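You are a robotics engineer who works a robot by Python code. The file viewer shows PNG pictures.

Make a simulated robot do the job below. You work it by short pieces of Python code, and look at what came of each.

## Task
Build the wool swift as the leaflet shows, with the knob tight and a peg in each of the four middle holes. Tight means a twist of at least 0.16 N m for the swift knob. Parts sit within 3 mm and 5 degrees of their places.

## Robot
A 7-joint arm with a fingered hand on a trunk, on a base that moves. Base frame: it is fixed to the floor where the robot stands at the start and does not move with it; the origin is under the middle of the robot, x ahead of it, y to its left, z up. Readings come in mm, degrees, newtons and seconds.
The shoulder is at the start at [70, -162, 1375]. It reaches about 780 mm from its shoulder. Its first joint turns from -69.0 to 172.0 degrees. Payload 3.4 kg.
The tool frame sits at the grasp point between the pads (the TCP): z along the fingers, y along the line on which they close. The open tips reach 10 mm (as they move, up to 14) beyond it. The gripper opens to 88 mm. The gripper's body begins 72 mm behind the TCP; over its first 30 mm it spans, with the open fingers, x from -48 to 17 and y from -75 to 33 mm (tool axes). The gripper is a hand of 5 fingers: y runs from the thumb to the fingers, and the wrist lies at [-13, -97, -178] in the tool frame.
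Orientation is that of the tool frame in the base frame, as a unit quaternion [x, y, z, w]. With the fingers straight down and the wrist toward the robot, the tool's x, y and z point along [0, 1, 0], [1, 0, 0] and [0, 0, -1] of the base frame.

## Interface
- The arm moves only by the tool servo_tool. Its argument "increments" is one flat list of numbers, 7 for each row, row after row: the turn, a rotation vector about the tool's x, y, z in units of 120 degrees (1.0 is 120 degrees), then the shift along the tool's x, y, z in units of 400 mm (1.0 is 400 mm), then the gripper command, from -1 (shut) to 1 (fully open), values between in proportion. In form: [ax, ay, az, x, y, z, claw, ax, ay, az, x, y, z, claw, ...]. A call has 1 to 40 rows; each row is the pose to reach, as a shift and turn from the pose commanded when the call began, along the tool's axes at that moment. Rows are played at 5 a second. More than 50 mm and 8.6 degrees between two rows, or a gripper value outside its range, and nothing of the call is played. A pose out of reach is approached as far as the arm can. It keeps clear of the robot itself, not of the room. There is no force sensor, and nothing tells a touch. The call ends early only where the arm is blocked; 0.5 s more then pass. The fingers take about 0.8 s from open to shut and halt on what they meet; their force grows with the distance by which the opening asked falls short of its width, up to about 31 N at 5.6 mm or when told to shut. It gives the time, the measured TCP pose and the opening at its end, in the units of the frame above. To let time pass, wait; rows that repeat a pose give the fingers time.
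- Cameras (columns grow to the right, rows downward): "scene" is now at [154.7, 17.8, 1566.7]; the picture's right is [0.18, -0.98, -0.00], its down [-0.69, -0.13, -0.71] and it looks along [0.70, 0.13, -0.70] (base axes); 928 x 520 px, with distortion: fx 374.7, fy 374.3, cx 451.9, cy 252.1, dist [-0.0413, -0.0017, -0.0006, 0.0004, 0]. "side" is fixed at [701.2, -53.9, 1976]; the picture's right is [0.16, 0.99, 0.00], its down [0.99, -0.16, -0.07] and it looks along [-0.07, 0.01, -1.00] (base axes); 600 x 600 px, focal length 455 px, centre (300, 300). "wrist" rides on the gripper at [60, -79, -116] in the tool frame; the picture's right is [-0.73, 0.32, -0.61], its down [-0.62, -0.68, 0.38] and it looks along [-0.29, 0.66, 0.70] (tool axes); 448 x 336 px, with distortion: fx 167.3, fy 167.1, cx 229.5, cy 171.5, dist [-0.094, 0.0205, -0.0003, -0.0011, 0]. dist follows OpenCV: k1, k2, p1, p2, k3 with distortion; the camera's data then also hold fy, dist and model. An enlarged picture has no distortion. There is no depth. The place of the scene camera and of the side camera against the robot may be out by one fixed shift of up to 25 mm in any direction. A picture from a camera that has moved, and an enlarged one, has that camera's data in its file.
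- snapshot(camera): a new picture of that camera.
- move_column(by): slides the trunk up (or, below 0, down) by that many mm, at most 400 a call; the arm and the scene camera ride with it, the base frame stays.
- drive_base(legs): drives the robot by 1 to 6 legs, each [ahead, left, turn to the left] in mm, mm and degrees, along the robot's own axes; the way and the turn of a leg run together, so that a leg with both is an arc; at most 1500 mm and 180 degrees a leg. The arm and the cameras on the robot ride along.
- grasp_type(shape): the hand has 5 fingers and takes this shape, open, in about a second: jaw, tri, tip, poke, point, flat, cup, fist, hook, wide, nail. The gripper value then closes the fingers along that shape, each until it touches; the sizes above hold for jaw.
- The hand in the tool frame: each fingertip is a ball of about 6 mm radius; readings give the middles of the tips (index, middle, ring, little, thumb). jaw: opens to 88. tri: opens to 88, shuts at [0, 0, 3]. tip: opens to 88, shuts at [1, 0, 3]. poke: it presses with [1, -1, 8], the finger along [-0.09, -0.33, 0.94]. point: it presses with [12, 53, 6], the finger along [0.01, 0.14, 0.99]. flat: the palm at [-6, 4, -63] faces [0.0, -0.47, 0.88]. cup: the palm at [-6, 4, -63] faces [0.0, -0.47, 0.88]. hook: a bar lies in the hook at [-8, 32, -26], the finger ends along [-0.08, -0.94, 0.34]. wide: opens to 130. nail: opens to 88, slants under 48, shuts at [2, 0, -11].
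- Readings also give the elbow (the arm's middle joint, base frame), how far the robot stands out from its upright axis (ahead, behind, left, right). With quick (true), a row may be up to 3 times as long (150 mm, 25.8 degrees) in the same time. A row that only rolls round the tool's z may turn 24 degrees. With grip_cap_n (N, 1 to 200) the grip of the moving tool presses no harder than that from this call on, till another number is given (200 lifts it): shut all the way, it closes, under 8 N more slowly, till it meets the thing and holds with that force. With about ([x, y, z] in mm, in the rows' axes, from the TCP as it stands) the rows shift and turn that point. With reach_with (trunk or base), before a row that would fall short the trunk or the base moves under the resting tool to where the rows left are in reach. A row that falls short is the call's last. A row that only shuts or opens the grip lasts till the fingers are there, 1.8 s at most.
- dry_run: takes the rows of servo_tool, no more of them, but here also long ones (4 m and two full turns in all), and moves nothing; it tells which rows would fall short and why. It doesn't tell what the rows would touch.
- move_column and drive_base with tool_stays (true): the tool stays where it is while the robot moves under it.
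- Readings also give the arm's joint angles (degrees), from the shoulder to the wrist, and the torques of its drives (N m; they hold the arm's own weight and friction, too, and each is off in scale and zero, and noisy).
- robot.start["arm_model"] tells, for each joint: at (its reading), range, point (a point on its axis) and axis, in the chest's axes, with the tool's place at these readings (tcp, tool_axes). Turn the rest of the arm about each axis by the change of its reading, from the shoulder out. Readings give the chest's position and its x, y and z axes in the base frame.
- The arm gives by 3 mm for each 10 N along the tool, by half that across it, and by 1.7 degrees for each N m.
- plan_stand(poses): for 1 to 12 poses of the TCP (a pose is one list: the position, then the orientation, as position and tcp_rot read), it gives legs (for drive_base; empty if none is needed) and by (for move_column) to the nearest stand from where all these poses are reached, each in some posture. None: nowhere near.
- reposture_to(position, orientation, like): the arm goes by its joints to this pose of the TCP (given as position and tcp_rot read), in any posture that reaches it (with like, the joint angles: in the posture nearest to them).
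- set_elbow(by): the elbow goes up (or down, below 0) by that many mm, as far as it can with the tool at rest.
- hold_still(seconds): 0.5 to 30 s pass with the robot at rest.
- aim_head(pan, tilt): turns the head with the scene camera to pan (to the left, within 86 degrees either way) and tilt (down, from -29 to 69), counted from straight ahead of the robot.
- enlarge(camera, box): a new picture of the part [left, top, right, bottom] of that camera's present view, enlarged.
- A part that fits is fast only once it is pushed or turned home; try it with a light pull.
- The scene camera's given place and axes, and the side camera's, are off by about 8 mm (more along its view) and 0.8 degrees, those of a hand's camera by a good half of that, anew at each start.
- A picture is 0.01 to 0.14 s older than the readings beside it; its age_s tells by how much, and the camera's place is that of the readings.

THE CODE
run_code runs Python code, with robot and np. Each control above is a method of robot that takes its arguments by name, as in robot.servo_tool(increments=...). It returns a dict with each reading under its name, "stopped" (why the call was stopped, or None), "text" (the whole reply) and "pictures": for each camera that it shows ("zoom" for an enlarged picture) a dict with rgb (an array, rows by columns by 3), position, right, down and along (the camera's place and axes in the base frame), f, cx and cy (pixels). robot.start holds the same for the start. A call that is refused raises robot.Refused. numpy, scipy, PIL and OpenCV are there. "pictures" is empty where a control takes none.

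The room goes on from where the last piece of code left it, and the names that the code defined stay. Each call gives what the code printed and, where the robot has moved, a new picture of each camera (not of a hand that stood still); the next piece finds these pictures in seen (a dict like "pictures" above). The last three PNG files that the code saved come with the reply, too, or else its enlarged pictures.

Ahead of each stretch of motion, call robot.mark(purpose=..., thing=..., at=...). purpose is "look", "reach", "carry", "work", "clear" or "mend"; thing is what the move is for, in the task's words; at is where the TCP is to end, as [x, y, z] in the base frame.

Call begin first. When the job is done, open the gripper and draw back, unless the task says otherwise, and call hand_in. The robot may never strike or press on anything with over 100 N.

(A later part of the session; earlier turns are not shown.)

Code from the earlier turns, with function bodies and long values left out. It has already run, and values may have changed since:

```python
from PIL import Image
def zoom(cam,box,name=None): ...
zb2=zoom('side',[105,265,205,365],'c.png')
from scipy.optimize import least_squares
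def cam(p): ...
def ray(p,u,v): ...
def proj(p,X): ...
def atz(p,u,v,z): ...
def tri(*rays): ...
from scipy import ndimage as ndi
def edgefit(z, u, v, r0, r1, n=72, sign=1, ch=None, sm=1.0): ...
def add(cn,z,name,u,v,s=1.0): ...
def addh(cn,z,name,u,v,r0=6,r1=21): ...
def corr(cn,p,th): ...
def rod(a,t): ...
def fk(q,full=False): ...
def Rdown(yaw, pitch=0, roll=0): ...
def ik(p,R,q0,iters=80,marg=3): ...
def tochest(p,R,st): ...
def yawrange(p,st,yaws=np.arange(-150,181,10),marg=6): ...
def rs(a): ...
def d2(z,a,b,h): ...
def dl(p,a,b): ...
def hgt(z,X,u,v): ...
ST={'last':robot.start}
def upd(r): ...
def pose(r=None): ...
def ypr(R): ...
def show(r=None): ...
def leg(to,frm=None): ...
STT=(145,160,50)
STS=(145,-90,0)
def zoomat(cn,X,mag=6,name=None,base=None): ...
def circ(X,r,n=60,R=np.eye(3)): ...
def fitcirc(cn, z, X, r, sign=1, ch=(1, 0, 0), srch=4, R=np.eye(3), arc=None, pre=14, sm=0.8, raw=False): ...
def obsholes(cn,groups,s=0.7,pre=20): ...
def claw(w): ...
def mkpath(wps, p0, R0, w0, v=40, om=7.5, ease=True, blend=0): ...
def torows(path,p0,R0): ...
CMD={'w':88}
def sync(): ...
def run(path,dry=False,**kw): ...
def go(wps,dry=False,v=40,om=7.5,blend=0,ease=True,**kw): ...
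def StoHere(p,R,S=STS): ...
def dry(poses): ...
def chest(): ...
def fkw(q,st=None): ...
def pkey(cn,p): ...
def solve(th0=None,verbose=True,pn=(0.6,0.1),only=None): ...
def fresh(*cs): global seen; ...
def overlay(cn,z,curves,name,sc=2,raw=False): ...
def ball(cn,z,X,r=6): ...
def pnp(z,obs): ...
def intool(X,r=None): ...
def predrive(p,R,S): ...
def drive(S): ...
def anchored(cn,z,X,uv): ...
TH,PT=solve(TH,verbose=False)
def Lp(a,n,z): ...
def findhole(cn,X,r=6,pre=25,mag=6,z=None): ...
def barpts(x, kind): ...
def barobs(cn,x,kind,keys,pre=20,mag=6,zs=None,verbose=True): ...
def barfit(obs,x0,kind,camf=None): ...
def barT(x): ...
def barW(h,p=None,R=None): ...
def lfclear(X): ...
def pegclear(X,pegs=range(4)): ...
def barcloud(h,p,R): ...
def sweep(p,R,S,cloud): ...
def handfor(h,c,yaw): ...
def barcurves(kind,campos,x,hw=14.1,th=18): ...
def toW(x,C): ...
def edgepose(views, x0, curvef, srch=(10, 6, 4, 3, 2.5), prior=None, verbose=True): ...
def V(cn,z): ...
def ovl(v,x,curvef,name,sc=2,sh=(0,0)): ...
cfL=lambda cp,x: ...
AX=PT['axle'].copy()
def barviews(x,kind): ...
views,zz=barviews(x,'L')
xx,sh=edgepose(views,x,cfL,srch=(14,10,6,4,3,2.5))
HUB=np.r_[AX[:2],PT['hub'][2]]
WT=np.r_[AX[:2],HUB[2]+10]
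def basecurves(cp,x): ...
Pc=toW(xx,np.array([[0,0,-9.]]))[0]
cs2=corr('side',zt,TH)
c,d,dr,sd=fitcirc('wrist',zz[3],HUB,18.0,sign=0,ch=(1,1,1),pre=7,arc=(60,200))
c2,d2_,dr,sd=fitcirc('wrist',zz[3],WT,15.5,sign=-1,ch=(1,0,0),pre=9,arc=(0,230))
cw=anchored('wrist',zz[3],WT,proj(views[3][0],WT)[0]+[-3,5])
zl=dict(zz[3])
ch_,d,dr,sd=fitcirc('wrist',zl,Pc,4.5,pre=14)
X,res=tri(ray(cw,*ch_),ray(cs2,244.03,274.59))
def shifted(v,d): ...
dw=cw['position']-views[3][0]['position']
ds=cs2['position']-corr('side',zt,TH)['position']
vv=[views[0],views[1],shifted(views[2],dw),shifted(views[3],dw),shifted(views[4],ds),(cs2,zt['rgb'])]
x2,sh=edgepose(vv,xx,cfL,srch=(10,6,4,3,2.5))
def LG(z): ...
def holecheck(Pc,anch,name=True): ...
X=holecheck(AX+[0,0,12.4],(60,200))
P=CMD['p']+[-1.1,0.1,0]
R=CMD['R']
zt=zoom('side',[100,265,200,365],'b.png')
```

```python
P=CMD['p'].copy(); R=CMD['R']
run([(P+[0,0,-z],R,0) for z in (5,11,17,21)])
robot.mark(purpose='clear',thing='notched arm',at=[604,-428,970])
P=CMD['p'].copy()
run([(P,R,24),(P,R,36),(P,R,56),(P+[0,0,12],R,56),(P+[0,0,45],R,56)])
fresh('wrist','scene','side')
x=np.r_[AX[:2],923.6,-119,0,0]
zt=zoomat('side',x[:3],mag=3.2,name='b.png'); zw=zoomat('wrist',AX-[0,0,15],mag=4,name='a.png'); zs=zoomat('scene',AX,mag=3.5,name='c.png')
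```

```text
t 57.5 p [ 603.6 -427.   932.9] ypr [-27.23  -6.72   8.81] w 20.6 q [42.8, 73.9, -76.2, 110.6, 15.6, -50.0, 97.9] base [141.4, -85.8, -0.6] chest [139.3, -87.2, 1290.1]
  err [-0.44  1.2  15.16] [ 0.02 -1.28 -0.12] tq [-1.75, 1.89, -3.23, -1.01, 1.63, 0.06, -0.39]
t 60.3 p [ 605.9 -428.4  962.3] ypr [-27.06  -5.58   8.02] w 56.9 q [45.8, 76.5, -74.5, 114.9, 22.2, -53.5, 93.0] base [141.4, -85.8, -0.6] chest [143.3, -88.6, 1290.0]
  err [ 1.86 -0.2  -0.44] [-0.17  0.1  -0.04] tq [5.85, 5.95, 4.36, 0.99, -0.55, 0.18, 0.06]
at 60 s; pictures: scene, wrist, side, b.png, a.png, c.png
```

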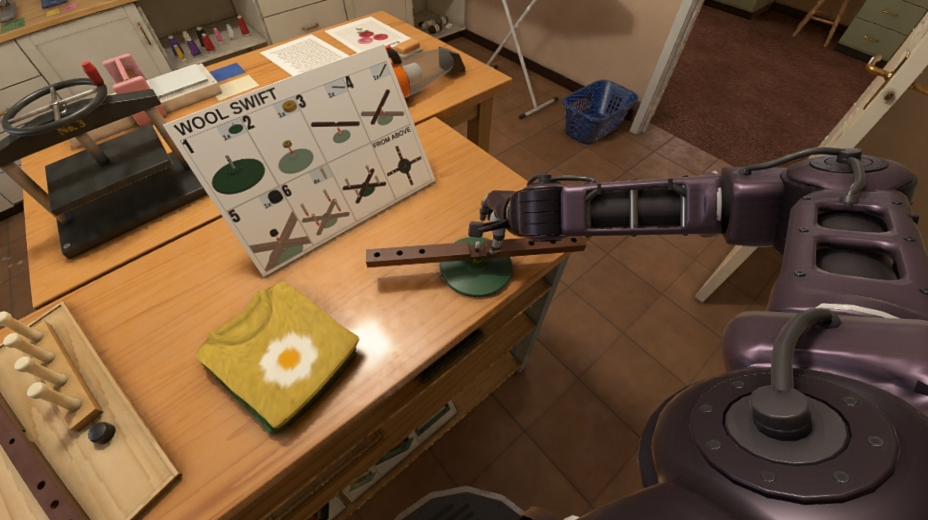

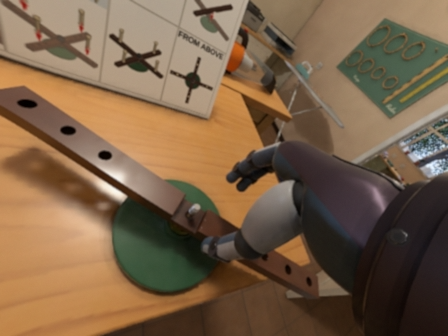

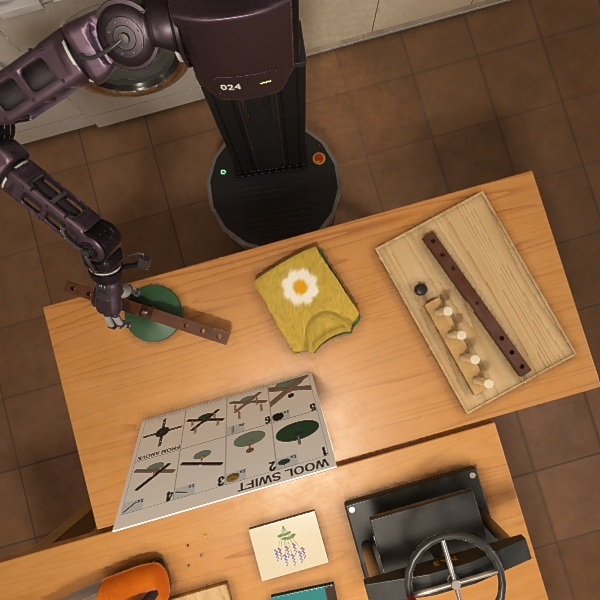

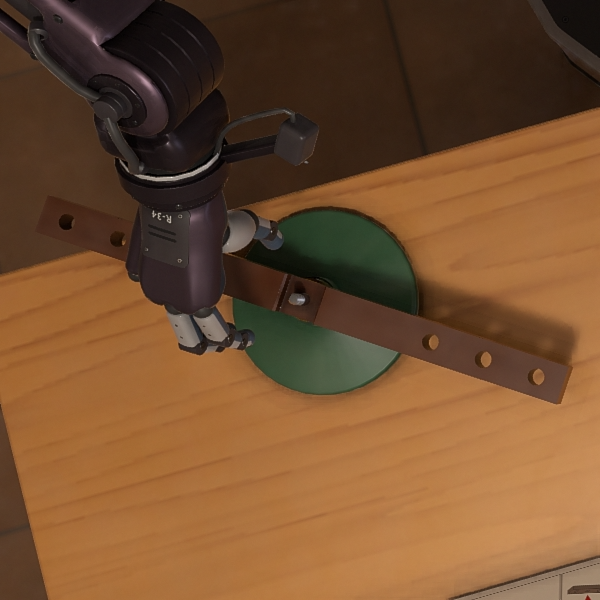

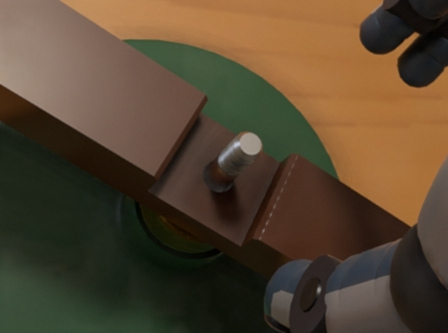

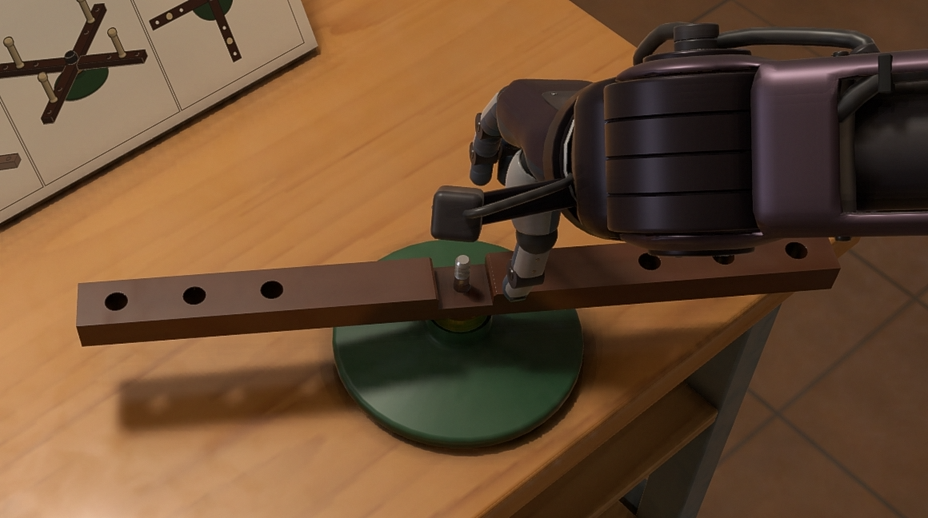

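```python
ob=[('side',zt,k,np.array(uv,float)) for k,uv in zip('0125',[(537,377),(484,359),(431,342),(66,222)])]
ob+=[('scene',zs,k,np.array(uv,float)) for k,uv in zip('0125',[(116,301),(194,295),(272,289),(796,250)])]
x=barfit(ob,x,'L')
def edgepose(views,x0,curvef,srch=(10,6,4,3,2.5),prior=None,verbose=True,shw=3.0):
    x=np.array(x0,float); nv_=len(views); sh=np.zeros((nv_,2))
    G=[ndi.gaussian_filter(np.log(v[1].astype(float)+10)*60,(0.8,0.8,0)) for v in views]
    for sr in srch:
        data=[]
        for i,(c,rgb) in enumerate(views):
            H,W=rgb.shape[:2]; Ps=[];Ns=[];Es=[]
            for C in curvef(c['position'],x):
                Xw=toW(x,C); m=((Xw-c['position'])@c['along'])>20; C=C[m]; Xw=Xw[m]
                if len(C)<3: continue
                uv=proj(c,Xw)+sh[i]; t=np.gradient(uv,axis=0); n=np.stack([t[:,1],-t[:,0]],1); n/=np.linalg.norm(n,axis=1)[:,None]+1e-9
                m=(uv[:,0]>sr+2)&(uv[:,0]<W-sr-2)&(uv[:,1]>sr+2)&(uv[:,1]<H-sr-2)
                if not m.any(): continue
                ss=np.arange(-sr,sr+.01,.25); P=uv[m][:,None]+ss[None,:,None]*n[m][:,None]-0.5
                pr=np.stack([ndi.map_coordinates(G[i][...,k],[P[...,1],P[...,0]],order=1) for k in range(3)],-1)
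                gr=np.linalg.norm(np.gradient(pr,axis=1),axis=2)*4; k=gr.argmax(1); ok=(gr.max(1)>5)&(k>0)&(k<len(ss)-1)
                Ps.append(C[m][ok]);Ns.append(n[m][ok]);Es.append((uv[m]+ss[k][:,None]*n[m])[ok])
            data.append((np.vstack(Ps),np.vstack(Ns),np.vstack(Es)) if Ps else (np.zeros((0,3)),np.zeros((0,2)),np.zeros((0,2))))
        fs=max(0.7,sr/5); mmpx=np.array([((x[:3]-c['position'])@c['along'])/c['f'] for c,_ in views])
        def f(y):
            r=[]; s_=y[len(x):].reshape(-1,2)
            for i,((c,rgb),(P,N,E)) in enumerate(zip(views,data)):
                if len(P):
                    e=((proj(c,toW(y,P))+s_[i]-E)*N).sum(1); r.append(np.sign(e)*fs*np.sqrt(np.log1p((e/fs)**2)))
            r.append((s_*mmpx[:,None]).ravel()*shw)
            if prior is not None: r.append((y[:6]-x0)*prior)
            return np.concatenate(r)
        s=least_squares(f,np.r_[x,sh.ravel()]); x=s.x[:len(x)]; sh=s.x[len(x):].reshape(-1,2)
    if verbose: print('pose',x,'n',[len(d[0]) for d in data],'med',np.median(np.abs(s.fun)).round(2),'shifts mm',(sh*mmpx[:,None]).ravel())
    return x,sh
views=[V('scene',zs),V('side',zt),V('wrist',zw),V('wrist',zoomat('wrist',barpts(x,'L')[0]['1'],mag=3))]
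xLp,sh=edgepose(views,x,cfL,srch=(12,8,6,4,3,2.5),shw=2)
print('tip',tri(ray(views[2][0],250.5,143.5),ray(views[0][0],463,259.5),ray(views[1][0],294.5,299.5)),AX)
zt6=zoom('side',[105,265,205,365]); print('base moved?',fitcirc('side',zt6,np.r_[AX[:2],872],69.5,sign=-1,ch=(1,0,0),pre=5)[1],fitcirc('side',zb2,np.r_[AX[:2],872],69.5,sign=1,ch=(1,0,0),pre=5)[1],fitcirc('side',zt6,np.r_[AX[:2],872],69.5,sign=1,ch=(1,0,0),pre=5)[1])
```

```text
bar [ 613.74 -412.1   924.99 -116.7     0.91    0.  ] res [-0.3 -0.2 -0.3  0.2 -0.1 -0.   0.4 -0.1 -0.1  0.1 -0.   0.1 -0.3  0.2  0.  -0.3  0. ]
pose [ 613.17 -411.75  923.95 -116.77    0.91    1.08] n [563, 483, 104, 216] med 0.25 shifts mm [ 0.21 -0.84 -0.73  0.59 -0.49  1.2  -1.1   0.73]
tip (array([ 614.37, -412.44,  935.35]), [np.float64(1.042324310853757), np.float64(0.9141050959361241), np.float64(0.2810836321680328)]) [ 614.54 -412.49  936.59]
base moved? [-3.64 -0.24] [ 2.02 -0.39] [2.52 0.1 ]
at 60 s; pictures: 266_zoom.png, 267_zoom.png
```

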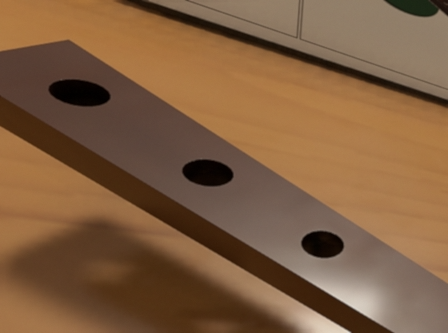

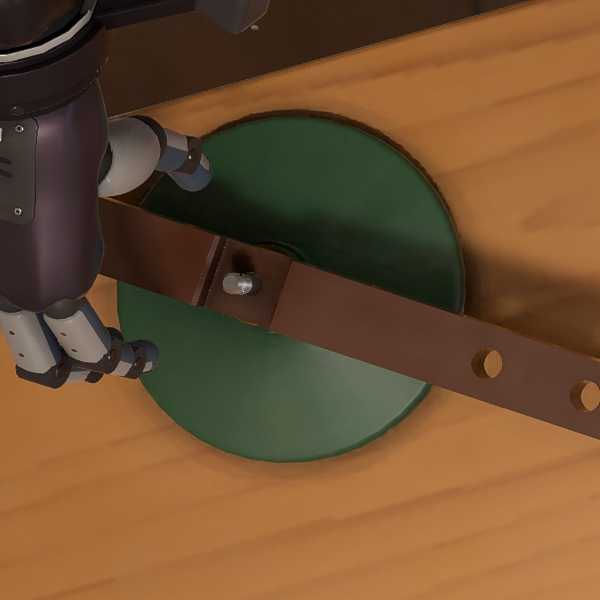

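```python
add('wrist',zw,'axle',250.5,143.5,0.8)
cfU=lambda cp,x:barcurves('U',cp,x)
x=np.array([708.6,357.5,888,25.4,0,0.])
zu1=zoomat('side',barpts(x,'U')[0]['2']); zu2=zoomat('side',barpts(x,'U')[0]['3'])
xU,sh=edgepose([V('side',zu1),V('side',zu2)],x,cfU,srch=(14,10,6,4,3,2.5),prior=np.array([0,0,100,0,100,100]),shw=50)
ovl(V('side',zu1),xU,cfU,'a.png',sc=1)
YU=xU[3]+90; RU=Rdown(YU)
robot.mark(purpose='reach',thing='second arm',at=[float(xU[0]),float(xU[1]),886.])
sync(); CMD['w']=56
pp,RR=predrive([xU[0],xU[1],1005],RU,STT); print(pp,ypr(RR))
r=go([(CMD['p']+[0,0,35],CMD['R'],56),(pp,RR,56)],blend=0.6,dry=True)
```

```text
pose [708.68 356.41 888.    25.54   0.     0.  ] n [297, 281] med 0.24 shifts mm [-0.  0.  0. -0.]
[ 650.96 -396.71 1005.  ] [64.94  0.    0.  ]
15 rows: every row is in reach
fingertips at the last pose, as now bent (base frame): [[656.0, -362.0, 1001.0], [670.0, -369.0, 1001.0], [665.0, -411.0, 1052.0], [674.0, -416.0, 1057.0], [634.0, -428.0, 1002.0]]
at 60 s; pictures: scene, wrist, side, a.png
```

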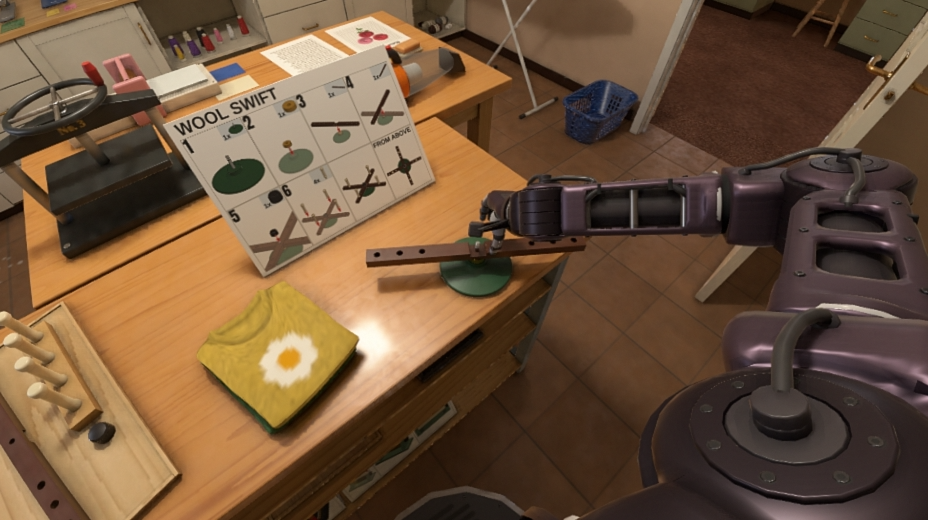

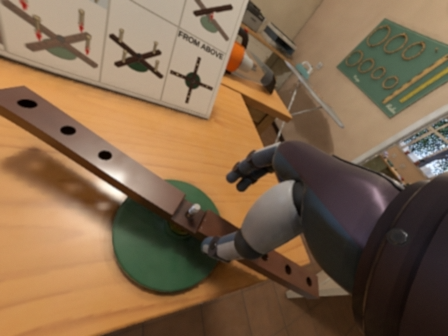

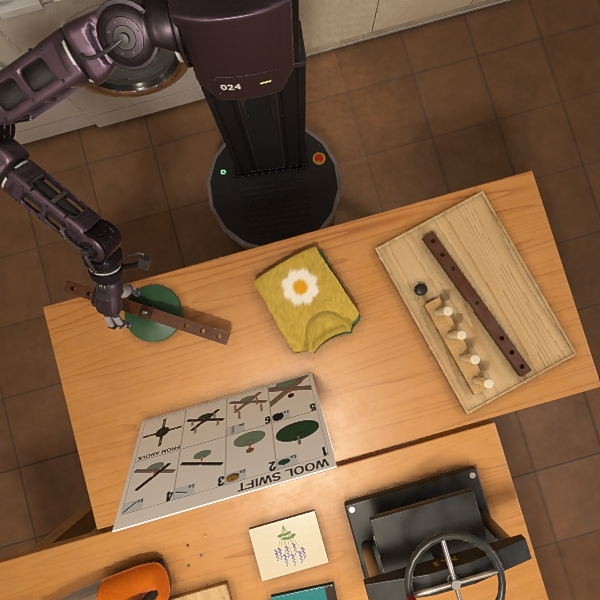

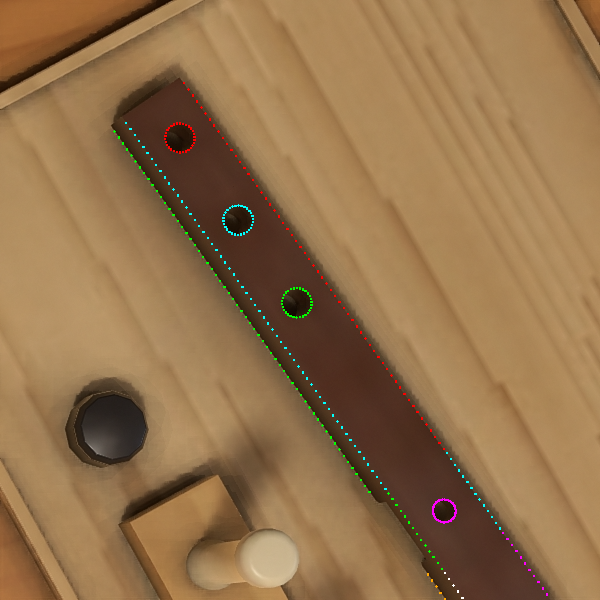

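```python
go([(CMD['p']+[0,0,35],CMD['R'],56),(pp,RR,56)],blend=0.6)
drive(STT)
go([([xU[0],xU[1],955],RU,56),([xU[0],xU[1],903],RU,56)],v=32,blend=0.5)
fresh('wrist','scene','side')
def barviews(x,kind,side=True):
    P,_=barpts(x,kind)
    zs=[('scene',zoomat('scene',P['2'],mag=4.5)),('wrist',zoomat('wrist',P['2'],mag=3)),('wrist',zoomat('wrist',P['c'],mag=5))]
    if side: zs.append(('side',zoomat('side',P['c'],mag=3.2)))
    return [V(*a) for a in zs]
views=barviews(xU,'U')
xw,sh=edgepose(views[1:3],xU,cfU,srch=(16,10,6,4,3,2.5),prior=np.array([0,0,0,0,100,100]),shw=50); print('wrist only',xw-xU,intool(xw[:3]))
ovl(views[2],xw,cfU,'a.png',sh=sh[1])
print(ST['last']['fingertips'])
```

```text
t 63.9 p [ 649.  -396.4 1005.4] ypr [65.18 -0.31  0.19] w 56.9 q [64.8, 63.1, -73.6, 76.4, 114.2, -61.6, -64.4] base [141.4, -85.8, -0.6] chest [144.5, -89.3, 1289.9]
  err [-1.96  0.31  0.4 ] [0.36 0.04 0.24] tq [9.19, 3.31, 4.69, 0.52, 0.36, 0.26, 0.05]
t 67.0 p [ 699.5  369.6 1004.5] ypr [117.77  -0.17   0.19] w 56.9 q [64.8, 63.1, -73.7, 76.5, 114.1, -61.5, -64.3] base [145.7, 156.5, 52.0] chest [147.5, 155.2, 1289.3]
t 69.0 p [706.5 355.8 905.8] ypr [115.65   0.     0.  ] w 56.9 q [52.4, 57.4, -71.7, 64.5, 116.7, -54.0, -76.5] base [145.7, 156.6, 52.0] chest [147.7, 154.8, 1289.3]
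  err [-2.18 -0.61  2.8 ] [0.   0.   0.11] tq [9.66, 5.79, 4.02, 0.97, 0.4, 0.13, 0.05]
pose [709.69 356.94 887.54  25.49   0.    -0.  ] n [138, 83] med 0.45 shifts mm [-0. -0.  0.  0.]
wrist only [ 1.01  0.53 -0.46 -0.05  0.   -0.  ] [-3.37 -0.35 18.26]
[[8.6, 33.5, 4.3], [-6.7, 34.0, 3.6], [-21.3, -6.0, -48.1], [-31.1, -6.7, -52.5], [0.1, -34.5, 3.5]]
at 69 s; pictures: scene, wrist, side, a.png
```

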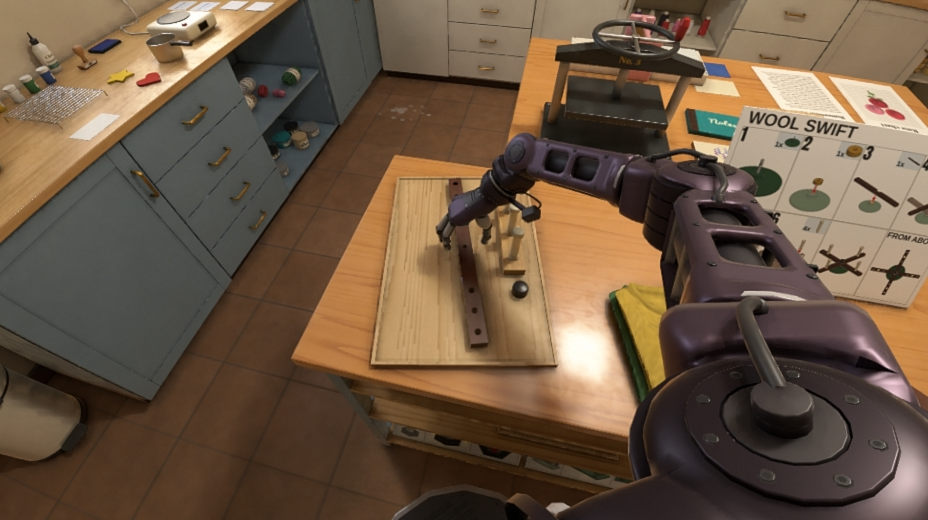

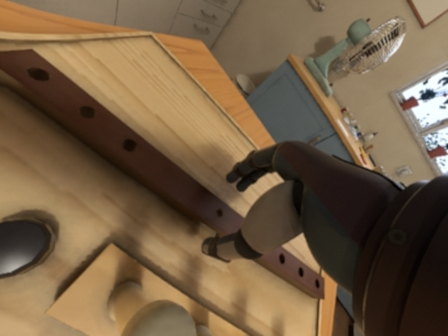

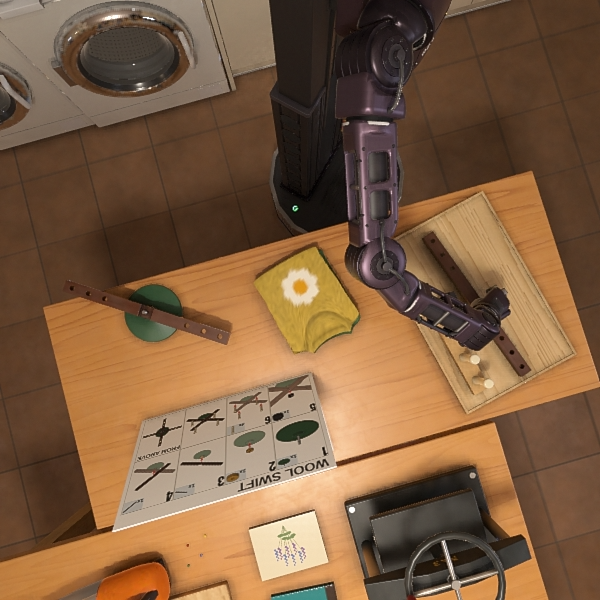

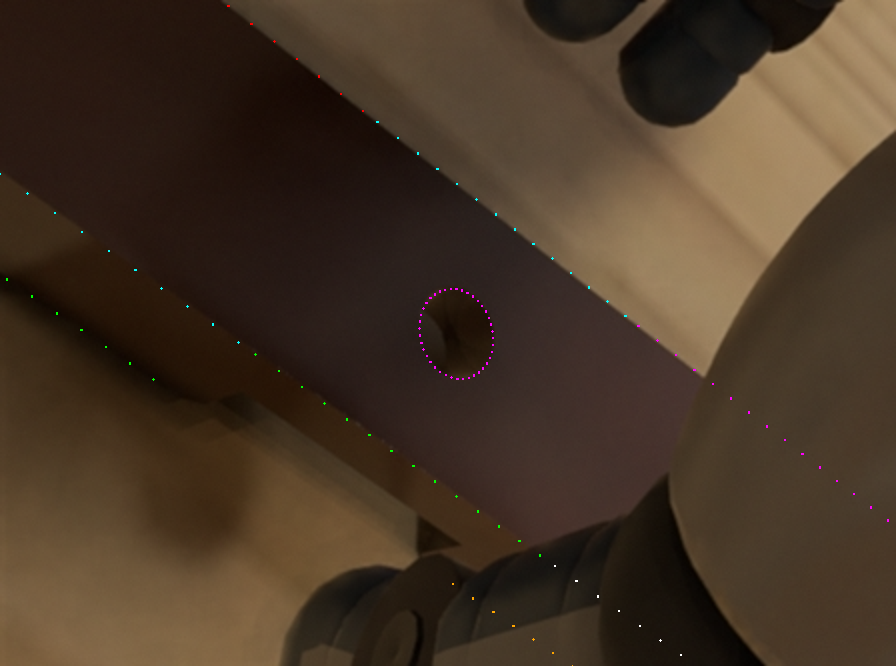

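```python
G=CMD['p']+RU@[-2.9,0,20.6]; P=CMD['p'].copy()
run([(P+(G-P)*[0.7,0.7,0.45],RU,56),(P+(G-P)*[1,1,0.85],RU,56),(G,RU,56),(G,RU,56),(G,RU,36),(G,RU,0),(G,RU,0)],grip_cap_n=18)
print(ST['last']['fingertips'])
fresh('wrist','scene','side')
views=barviews(xU,'U')
xw,sh=edgepose(views[1:3],xU,cfU,srch=(16,10,6,4,3,2.5),shw=50); print('wrist only',xw-xU,intool(xw[:3]))
ovl(views[2],xw,cfU,'a.png',sh=sh[1]); za=zoomat('scene',xU[:3],name='b.png')
```

```text
t 72.0 p [711.1 357.  883.3] ypr [115.65   0.     0.  ] w 22.9 q [50.8, 54.0, -70.6, 58.2, 117.7, -54.5, -80.8] base [145.7, 156.6, 52.0] chest [147.7, 154.9, 1289.3]
  err [-0.2  -0.66  0.9 ] [0.   0.   0.11] tq [9.48, 6.12, 3.83, 0.93, 0.35, 0.14, 0.04]
[[8.0, 17.8, 2.8], [-8.5, 17.8, 3.5], [-20.7, -6.4, -50.4], [-29.8, -7.3, -56.6], [0.5, -16.6, 1.8]]
pose [708.37 356.18 887.83  25.44   0.02  -0.84] n [148, 72] med 0.24 shifts mm [-0.  0.  0. -0.]
wrist only [-0.3  -0.23 -0.17 -0.1   0.02 -0.84] [ 2.81  0.44 -4.53]
at 72 s; pictures: scene, wrist, side, a.png, b.png
```

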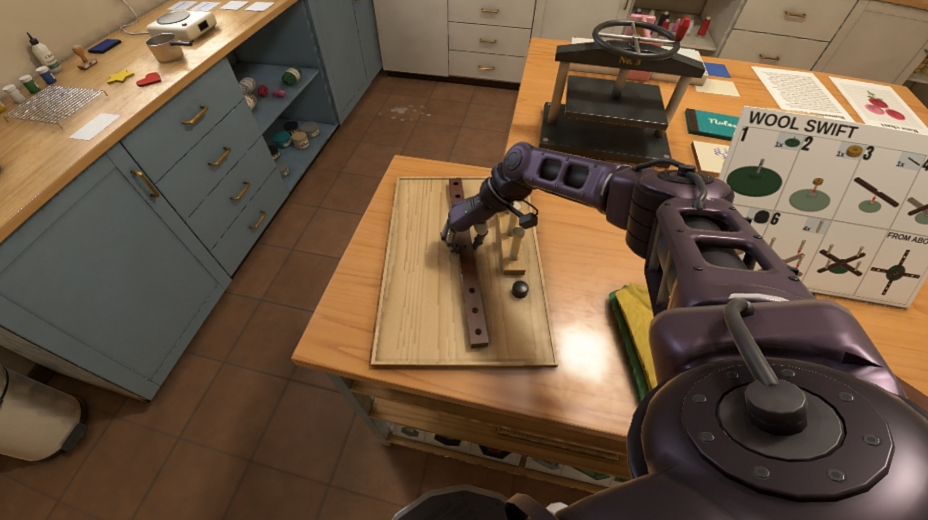

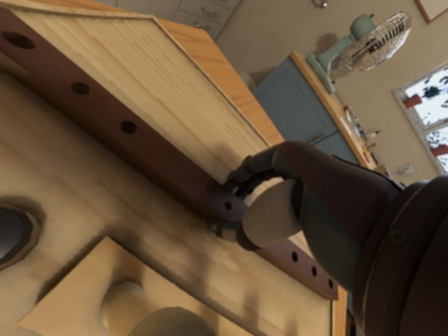

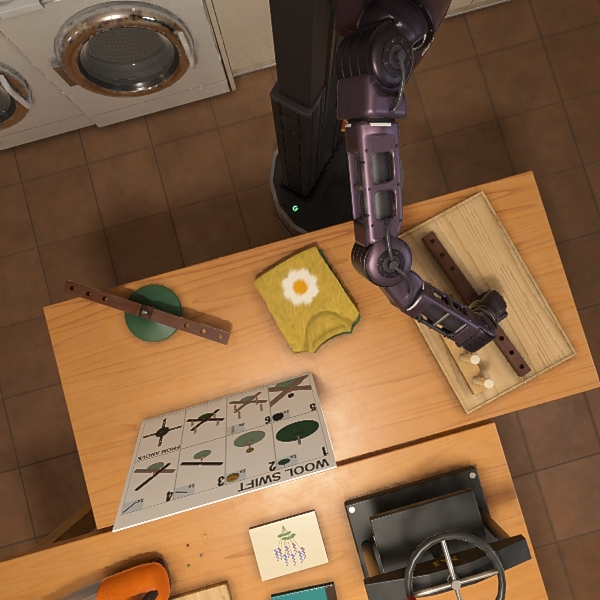

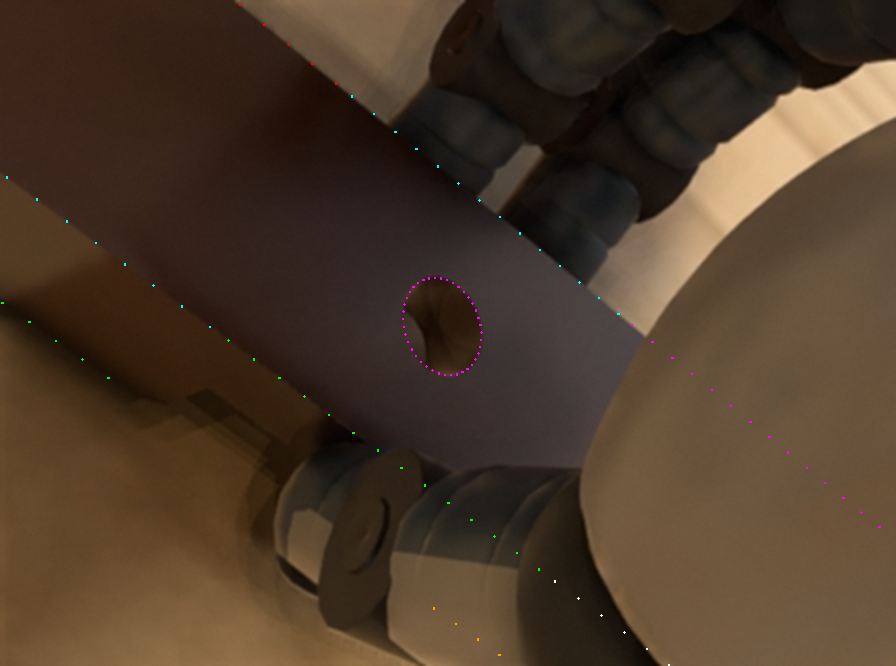

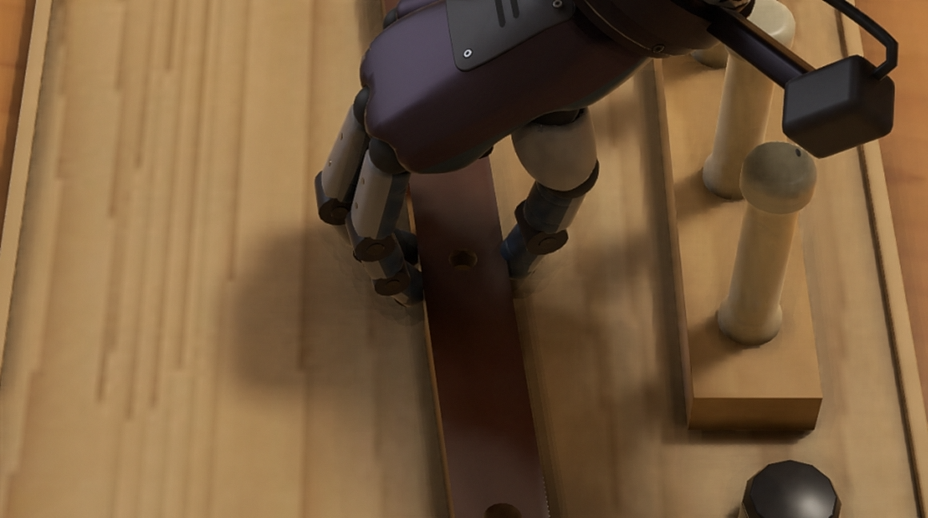

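```python
hU=barT(xw)
robot.mark(purpose='carry',thing='second arm',at=[614,-412,933])
YUP=xLp[3]+90; print(YUP)
sync(); CMD['w']=0
for c in ([614,-412],[560,-385],[530,-370]):
    pS,RS=handfor(hU,[*c,1025],YUP); pp,RR=predrive(pS,RS,STS); print(c,pp,ypr(RR),sweep(pp,RR,STS,lambda p,R:barcloud(hU,p,R)))
pS,RS=handfor(hU,[545,-378,1025],YUP); pp,RR=predrive(pS,RS,STS)
pathU=mkpath([(CMD['p']+[0,0,20],CMD['R'],0)],CMD['p'],CMD['R'],0,v=10,ease=False)
pathU+=mkpath([(CMD['p']+[0,0,120],CMD['R'],0),(pp,RR,0)],CMD['p']+[0,0,20],CMD['R'],0,v=30,om=6,blend=0.5)
print(np.array([(lfclear(barcloud(hU,p,R)),pegclear(barcloud(hU,p,R))) for p,R,w in pathU]).T, sweep(pp,RR,STS,lambda p,R:barcloud(hU,p,R)))
zu0=zoom('wrist',[20,50,150,148])
run(pathU)
fresh('wrist','scene','side')
x=barW(hU); views=barviews(x,'U')
xw,sh=edgepose(views,x,cfU,srch=(20,14,10,6,4,3,2.5),shw=2); print(xw-x,intool(xw[:3]))
Image.fromarray(np.hstack([zu0['rgb'],zoom('wrist',[20,50,150,148])['rgb']])).save('b.png')
ovl(views[2],xw,cfU,'a.png',sh=sh[2])
```

```text
-26.76553409547317
[614, -412] [ 690.89  328.81 1020.47] [115.45  -0.84  -0.02] (array([ 0.3 , 44.76]), 'nearest to axis', np.float64(369.0))
[560, -385] [ 636.36  302.88 1020.47] [115.45  -0.84  -0.02] (array([13.66, 44.76]), 'nearest to axis', np.float64(310.0))
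[530, -370] [ 606.07  288.47 1020.47] [115.45  -0.84  -0.02] (array([42.45, 44.76]), 'nearest to axis', np.float64(277.0))
[[401.78 402.21 403.28 406.52 411.08 415.28 414.55 411.25 407.9  404.51 402.99]
 [ 62.28  62.28  62.28  62.28  62.28  65.06  66.86  65.2   64.19  63.54  63.49]] (array([27.91, 44.76]), 'nearest to axis', np.float64(294.0))
t 74.6 p [ 620.4  292.2 1020.5] ypr [115.29  -0.81  -0.06] w 22.9 q [56.3, 83.8, -71.8, 108.8, 111.4, -49.1, -52.0] base [145.7, 156.6, 52.0] chest [149.4, 155.4, 1288.5]
  err [-1.21 -3.17  0.03] [-0.01 -0.05 -0.16] tq [5.69, 5.54, 5.24, 0.88, 0.49, 0.35, 0.08]
pose [ 619.73  292.81 1023.67   26.15    1.06    0.78] n [233, 139, 80, 513] med 0.25 shifts mm [ 0.69 -0.17 -0.28  0.12  0.32  0.51 -0.22 -0.15]
[ 2.04  1.47 -1.36  1.07  1.1   0.81] [ 0.35  0.88 -3.16]
at 75 s; pictures: scene, wrist, side, b.png, a.png
```

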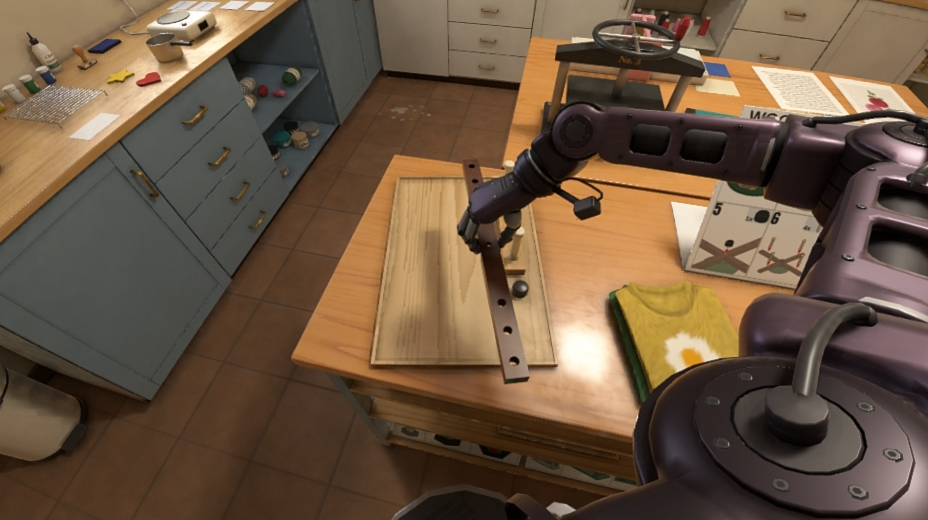

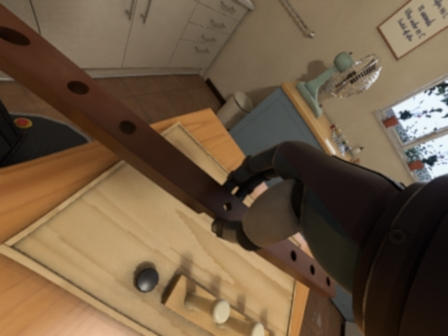

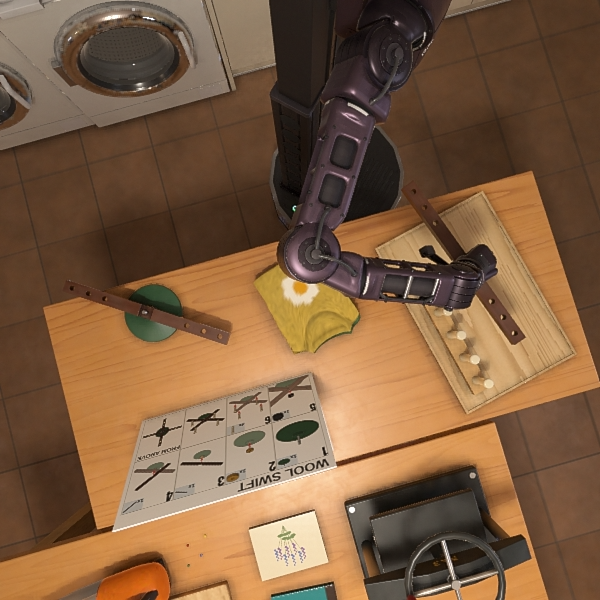

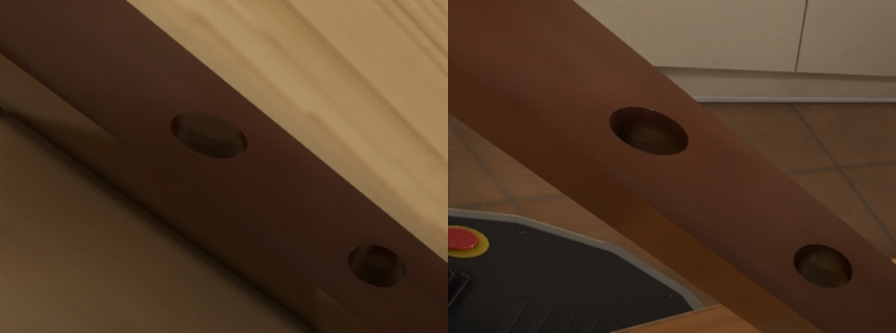

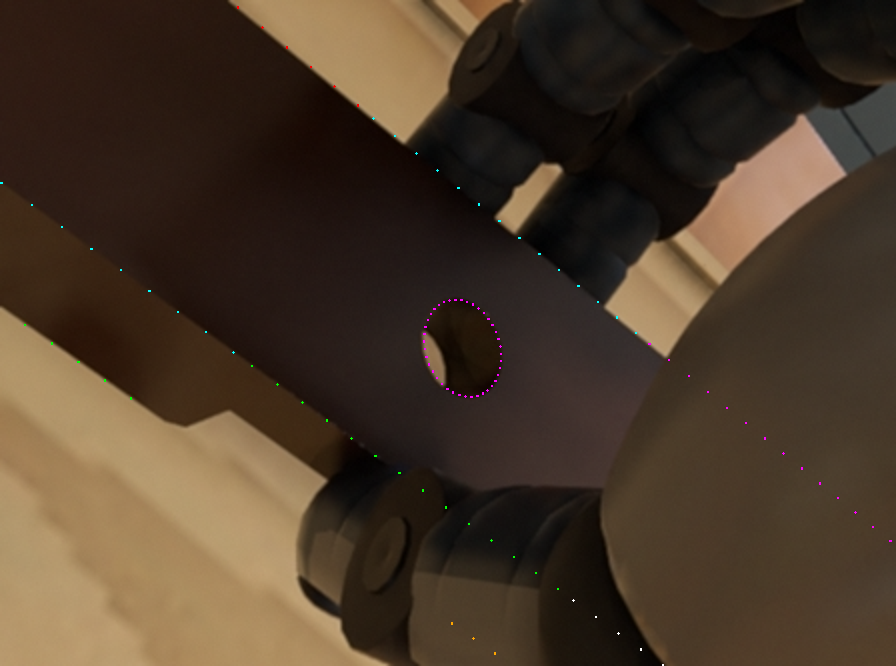

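```python
hU=barT(xw)
MID=(142,35,26)
r=upd(robot.drive_base(legs=[leg(MID),leg(STS,MID)])); show(); sync()
fresh('wrist','scene','side')
x=barW(hU); print(x)
views=barviews(x,'U')
xw,sh=edgepose(views,x,cfU,srch=(20,14,10,6,4,3,2.5),shw=2); print(xw-x,intool(xw[:3]))
ovl(views[2],xw,cfU,'a.png',sh=sh[2]); ovl(views[3],xw,cfU,'b.png',sc=1,sh=sh[3])
```

```text
t 78.0 p [ 545.5 -382.1 1021.1] ypr [63.18 -0.92  0.1 ] w 23.3 q [56.3, 83.6, -71.8, 108.7, 111.4, -49.2, -52.1] base [147.5, -90.8, -0.0] chest [145.5, -94.0, 1289.0]
[ 545.57 -381.21 1024.28  -25.96    1.22    0.89]
pose [ 543.01 -381.38 1025.21  -28.6     0.67    0.05] n [238, 166, 77, 524] med 0.24 shifts mm [-0.2   0.13 -0.25  0.09  0.25  0.41  0.06  0.37]
[-2.56 -0.17  0.94 -2.64 -0.55 -0.84] [ 2.56 -0.41 -4.11]
at 78 s; pictures: scene, wrist, side, a.png, b.png
```

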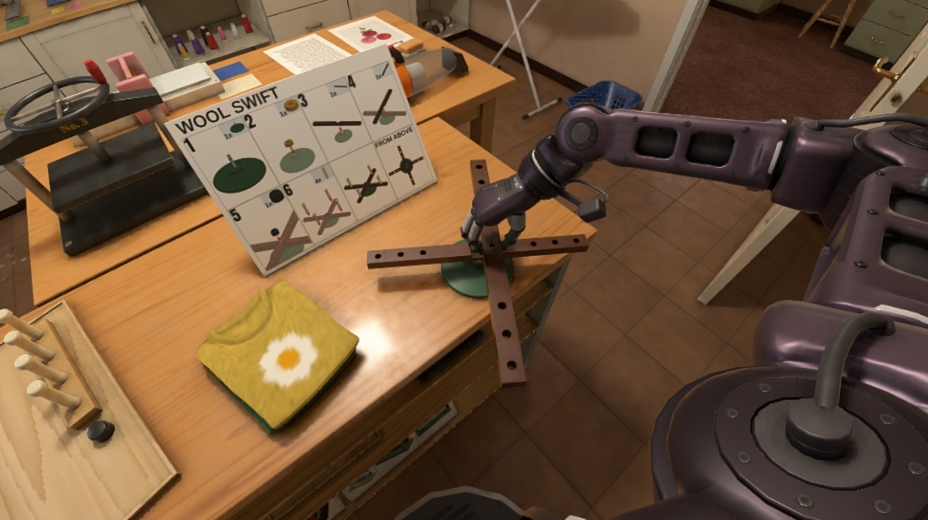

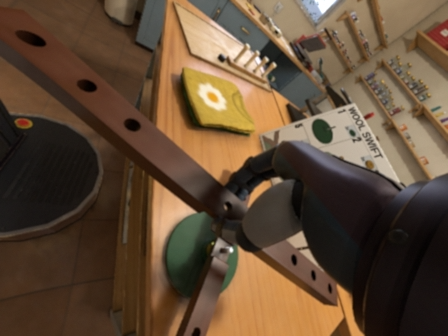

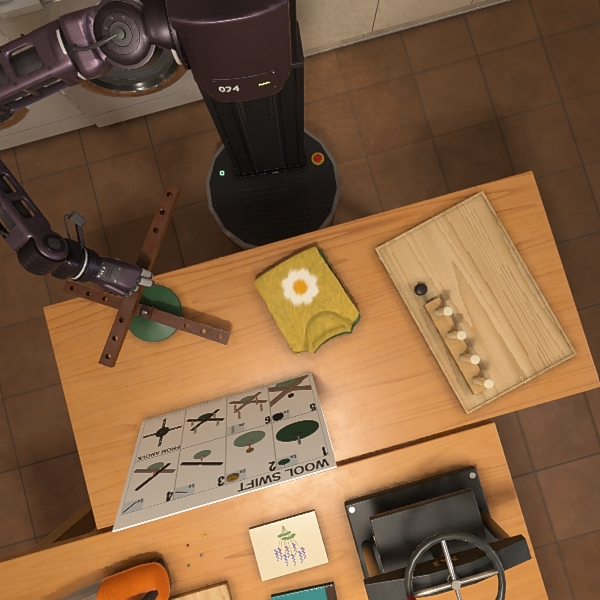

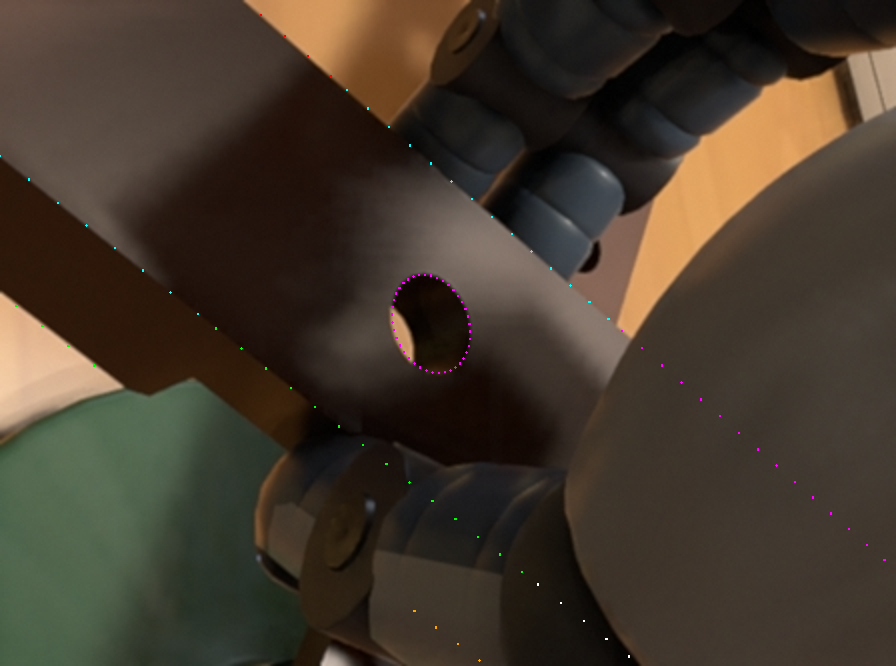

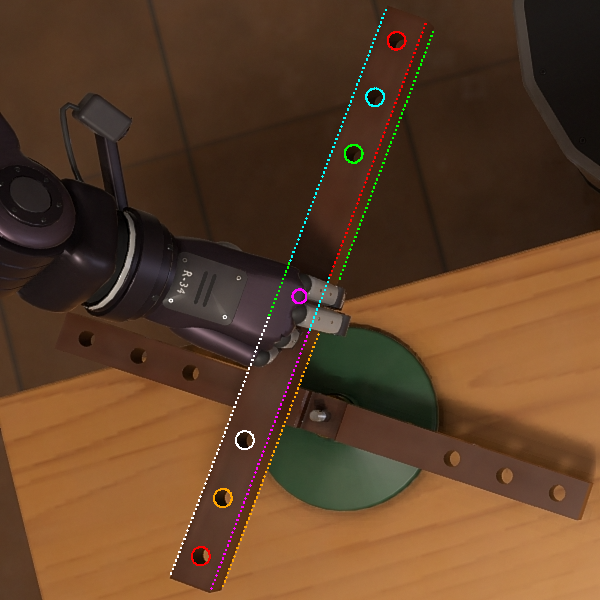

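```python
hU=barT(xw)
xL2,sh=edgepose([views[3],V('scene',zoomat('scene',AX,mag=3.5))],xLp,cfL,srch=(6,4,3,2.5),shw=2)
YUP=xL2[3]+90
pS,RS=handfor(hU,[AX[0],AX[1],AX[2]+16.5],YUP)
path=mkpath([(pS+[0,0,30],RS,0),(pS,RS,0)],CMD['p'],CMD['R'],0,v=22,om=3,blend=0.8); run(path+[path[-1]])
fresh('wrist','scene','side')
def crosscheck(x0):
    P,_=barpts(x0,'U')
    zs=zoomat('scene',AX); zs2=zoomat('scene',AX-[40,-20,0],mag=3.3); zw=zoomat('wrist',AX,mag=4.5); zw2=zoomat('wrist',P['2'],mag=3); zt=zoomat('side',AX,mag=3.0)
    vs=[V('scene',zs),V('scene',zs2),V('wrist',zw),V('wrist',zw2),V('side',zt)]
    xu,shu=edgepose(vs,x0,cfU,srch=(20,14,10,6,4,3,2.5),shw=2)
    xl,shl=edgepose([vs[0],vs[1],vs[2],vs[4]],xL2,cfL,srch=(8,6,4,3,2.5),shw=2)
    print('U-L',xu[:3]-xl[:3],'yaw',xu[3]-xl[3]-90)
    return xu,xl,vs,shu,shl
xu,xl,vs,shu,shl=crosscheck(barW(hU))
ovl(vs[2],xu,cfU,'a.png',sh=shu[2]); ovl(vs[0],xl,cfL,'b.png',sc=1,sh=shl[0]); ovl(vs[4],xu,cfU,'c.png',sc=1,sh=shu[4])
```

```text
pose [ 613.88 -412.07  924.17 -116.77   -0.1     0.77] n [519, 554] med 0.25 shifts mm [0.02 0.01 0.06 0.18]
t 79.7 p [ 617.3 -412.5  949.3] ypr [65.05 -0.73 -0.66] w 23.2 q [52.6, 67.0, -70.0, 79.4, 115.6, -54.1, -70.9] base [147.5, -90.9, -0.0] chest [145.9, -93.6, 1289.0]
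  err [0.2  0.66 0.29] [-0.14 -0.03  0.03] tq [8.39, 6.45, 5.01, 1.12, 0.46, 0.3, 0.01]
pose [ 616.39 -412.38  952.87  -24.64   -0.17   -0.2 ] n [182, 387, 89, 146, 531] med 0.24 shifts mm [ 0.38  0.22  0.51  0.24  0.41  0.56  0.29  0.35 -0.45 -0.35]
pose [ 614.18 -412.31  924.19 -116.7    -0.02    0.15] n [342, 547, 59, 464] med 0.27 shifts mm [-0.02  0.49  0.1   0.4   0.23  0.56  0.12 -0.15]
U-L [ 2.21 -0.07 28.68] yaw 2.06422599147281
at 80 s; pictures: scene, wrist, side, a.png, b.png, c.png
```

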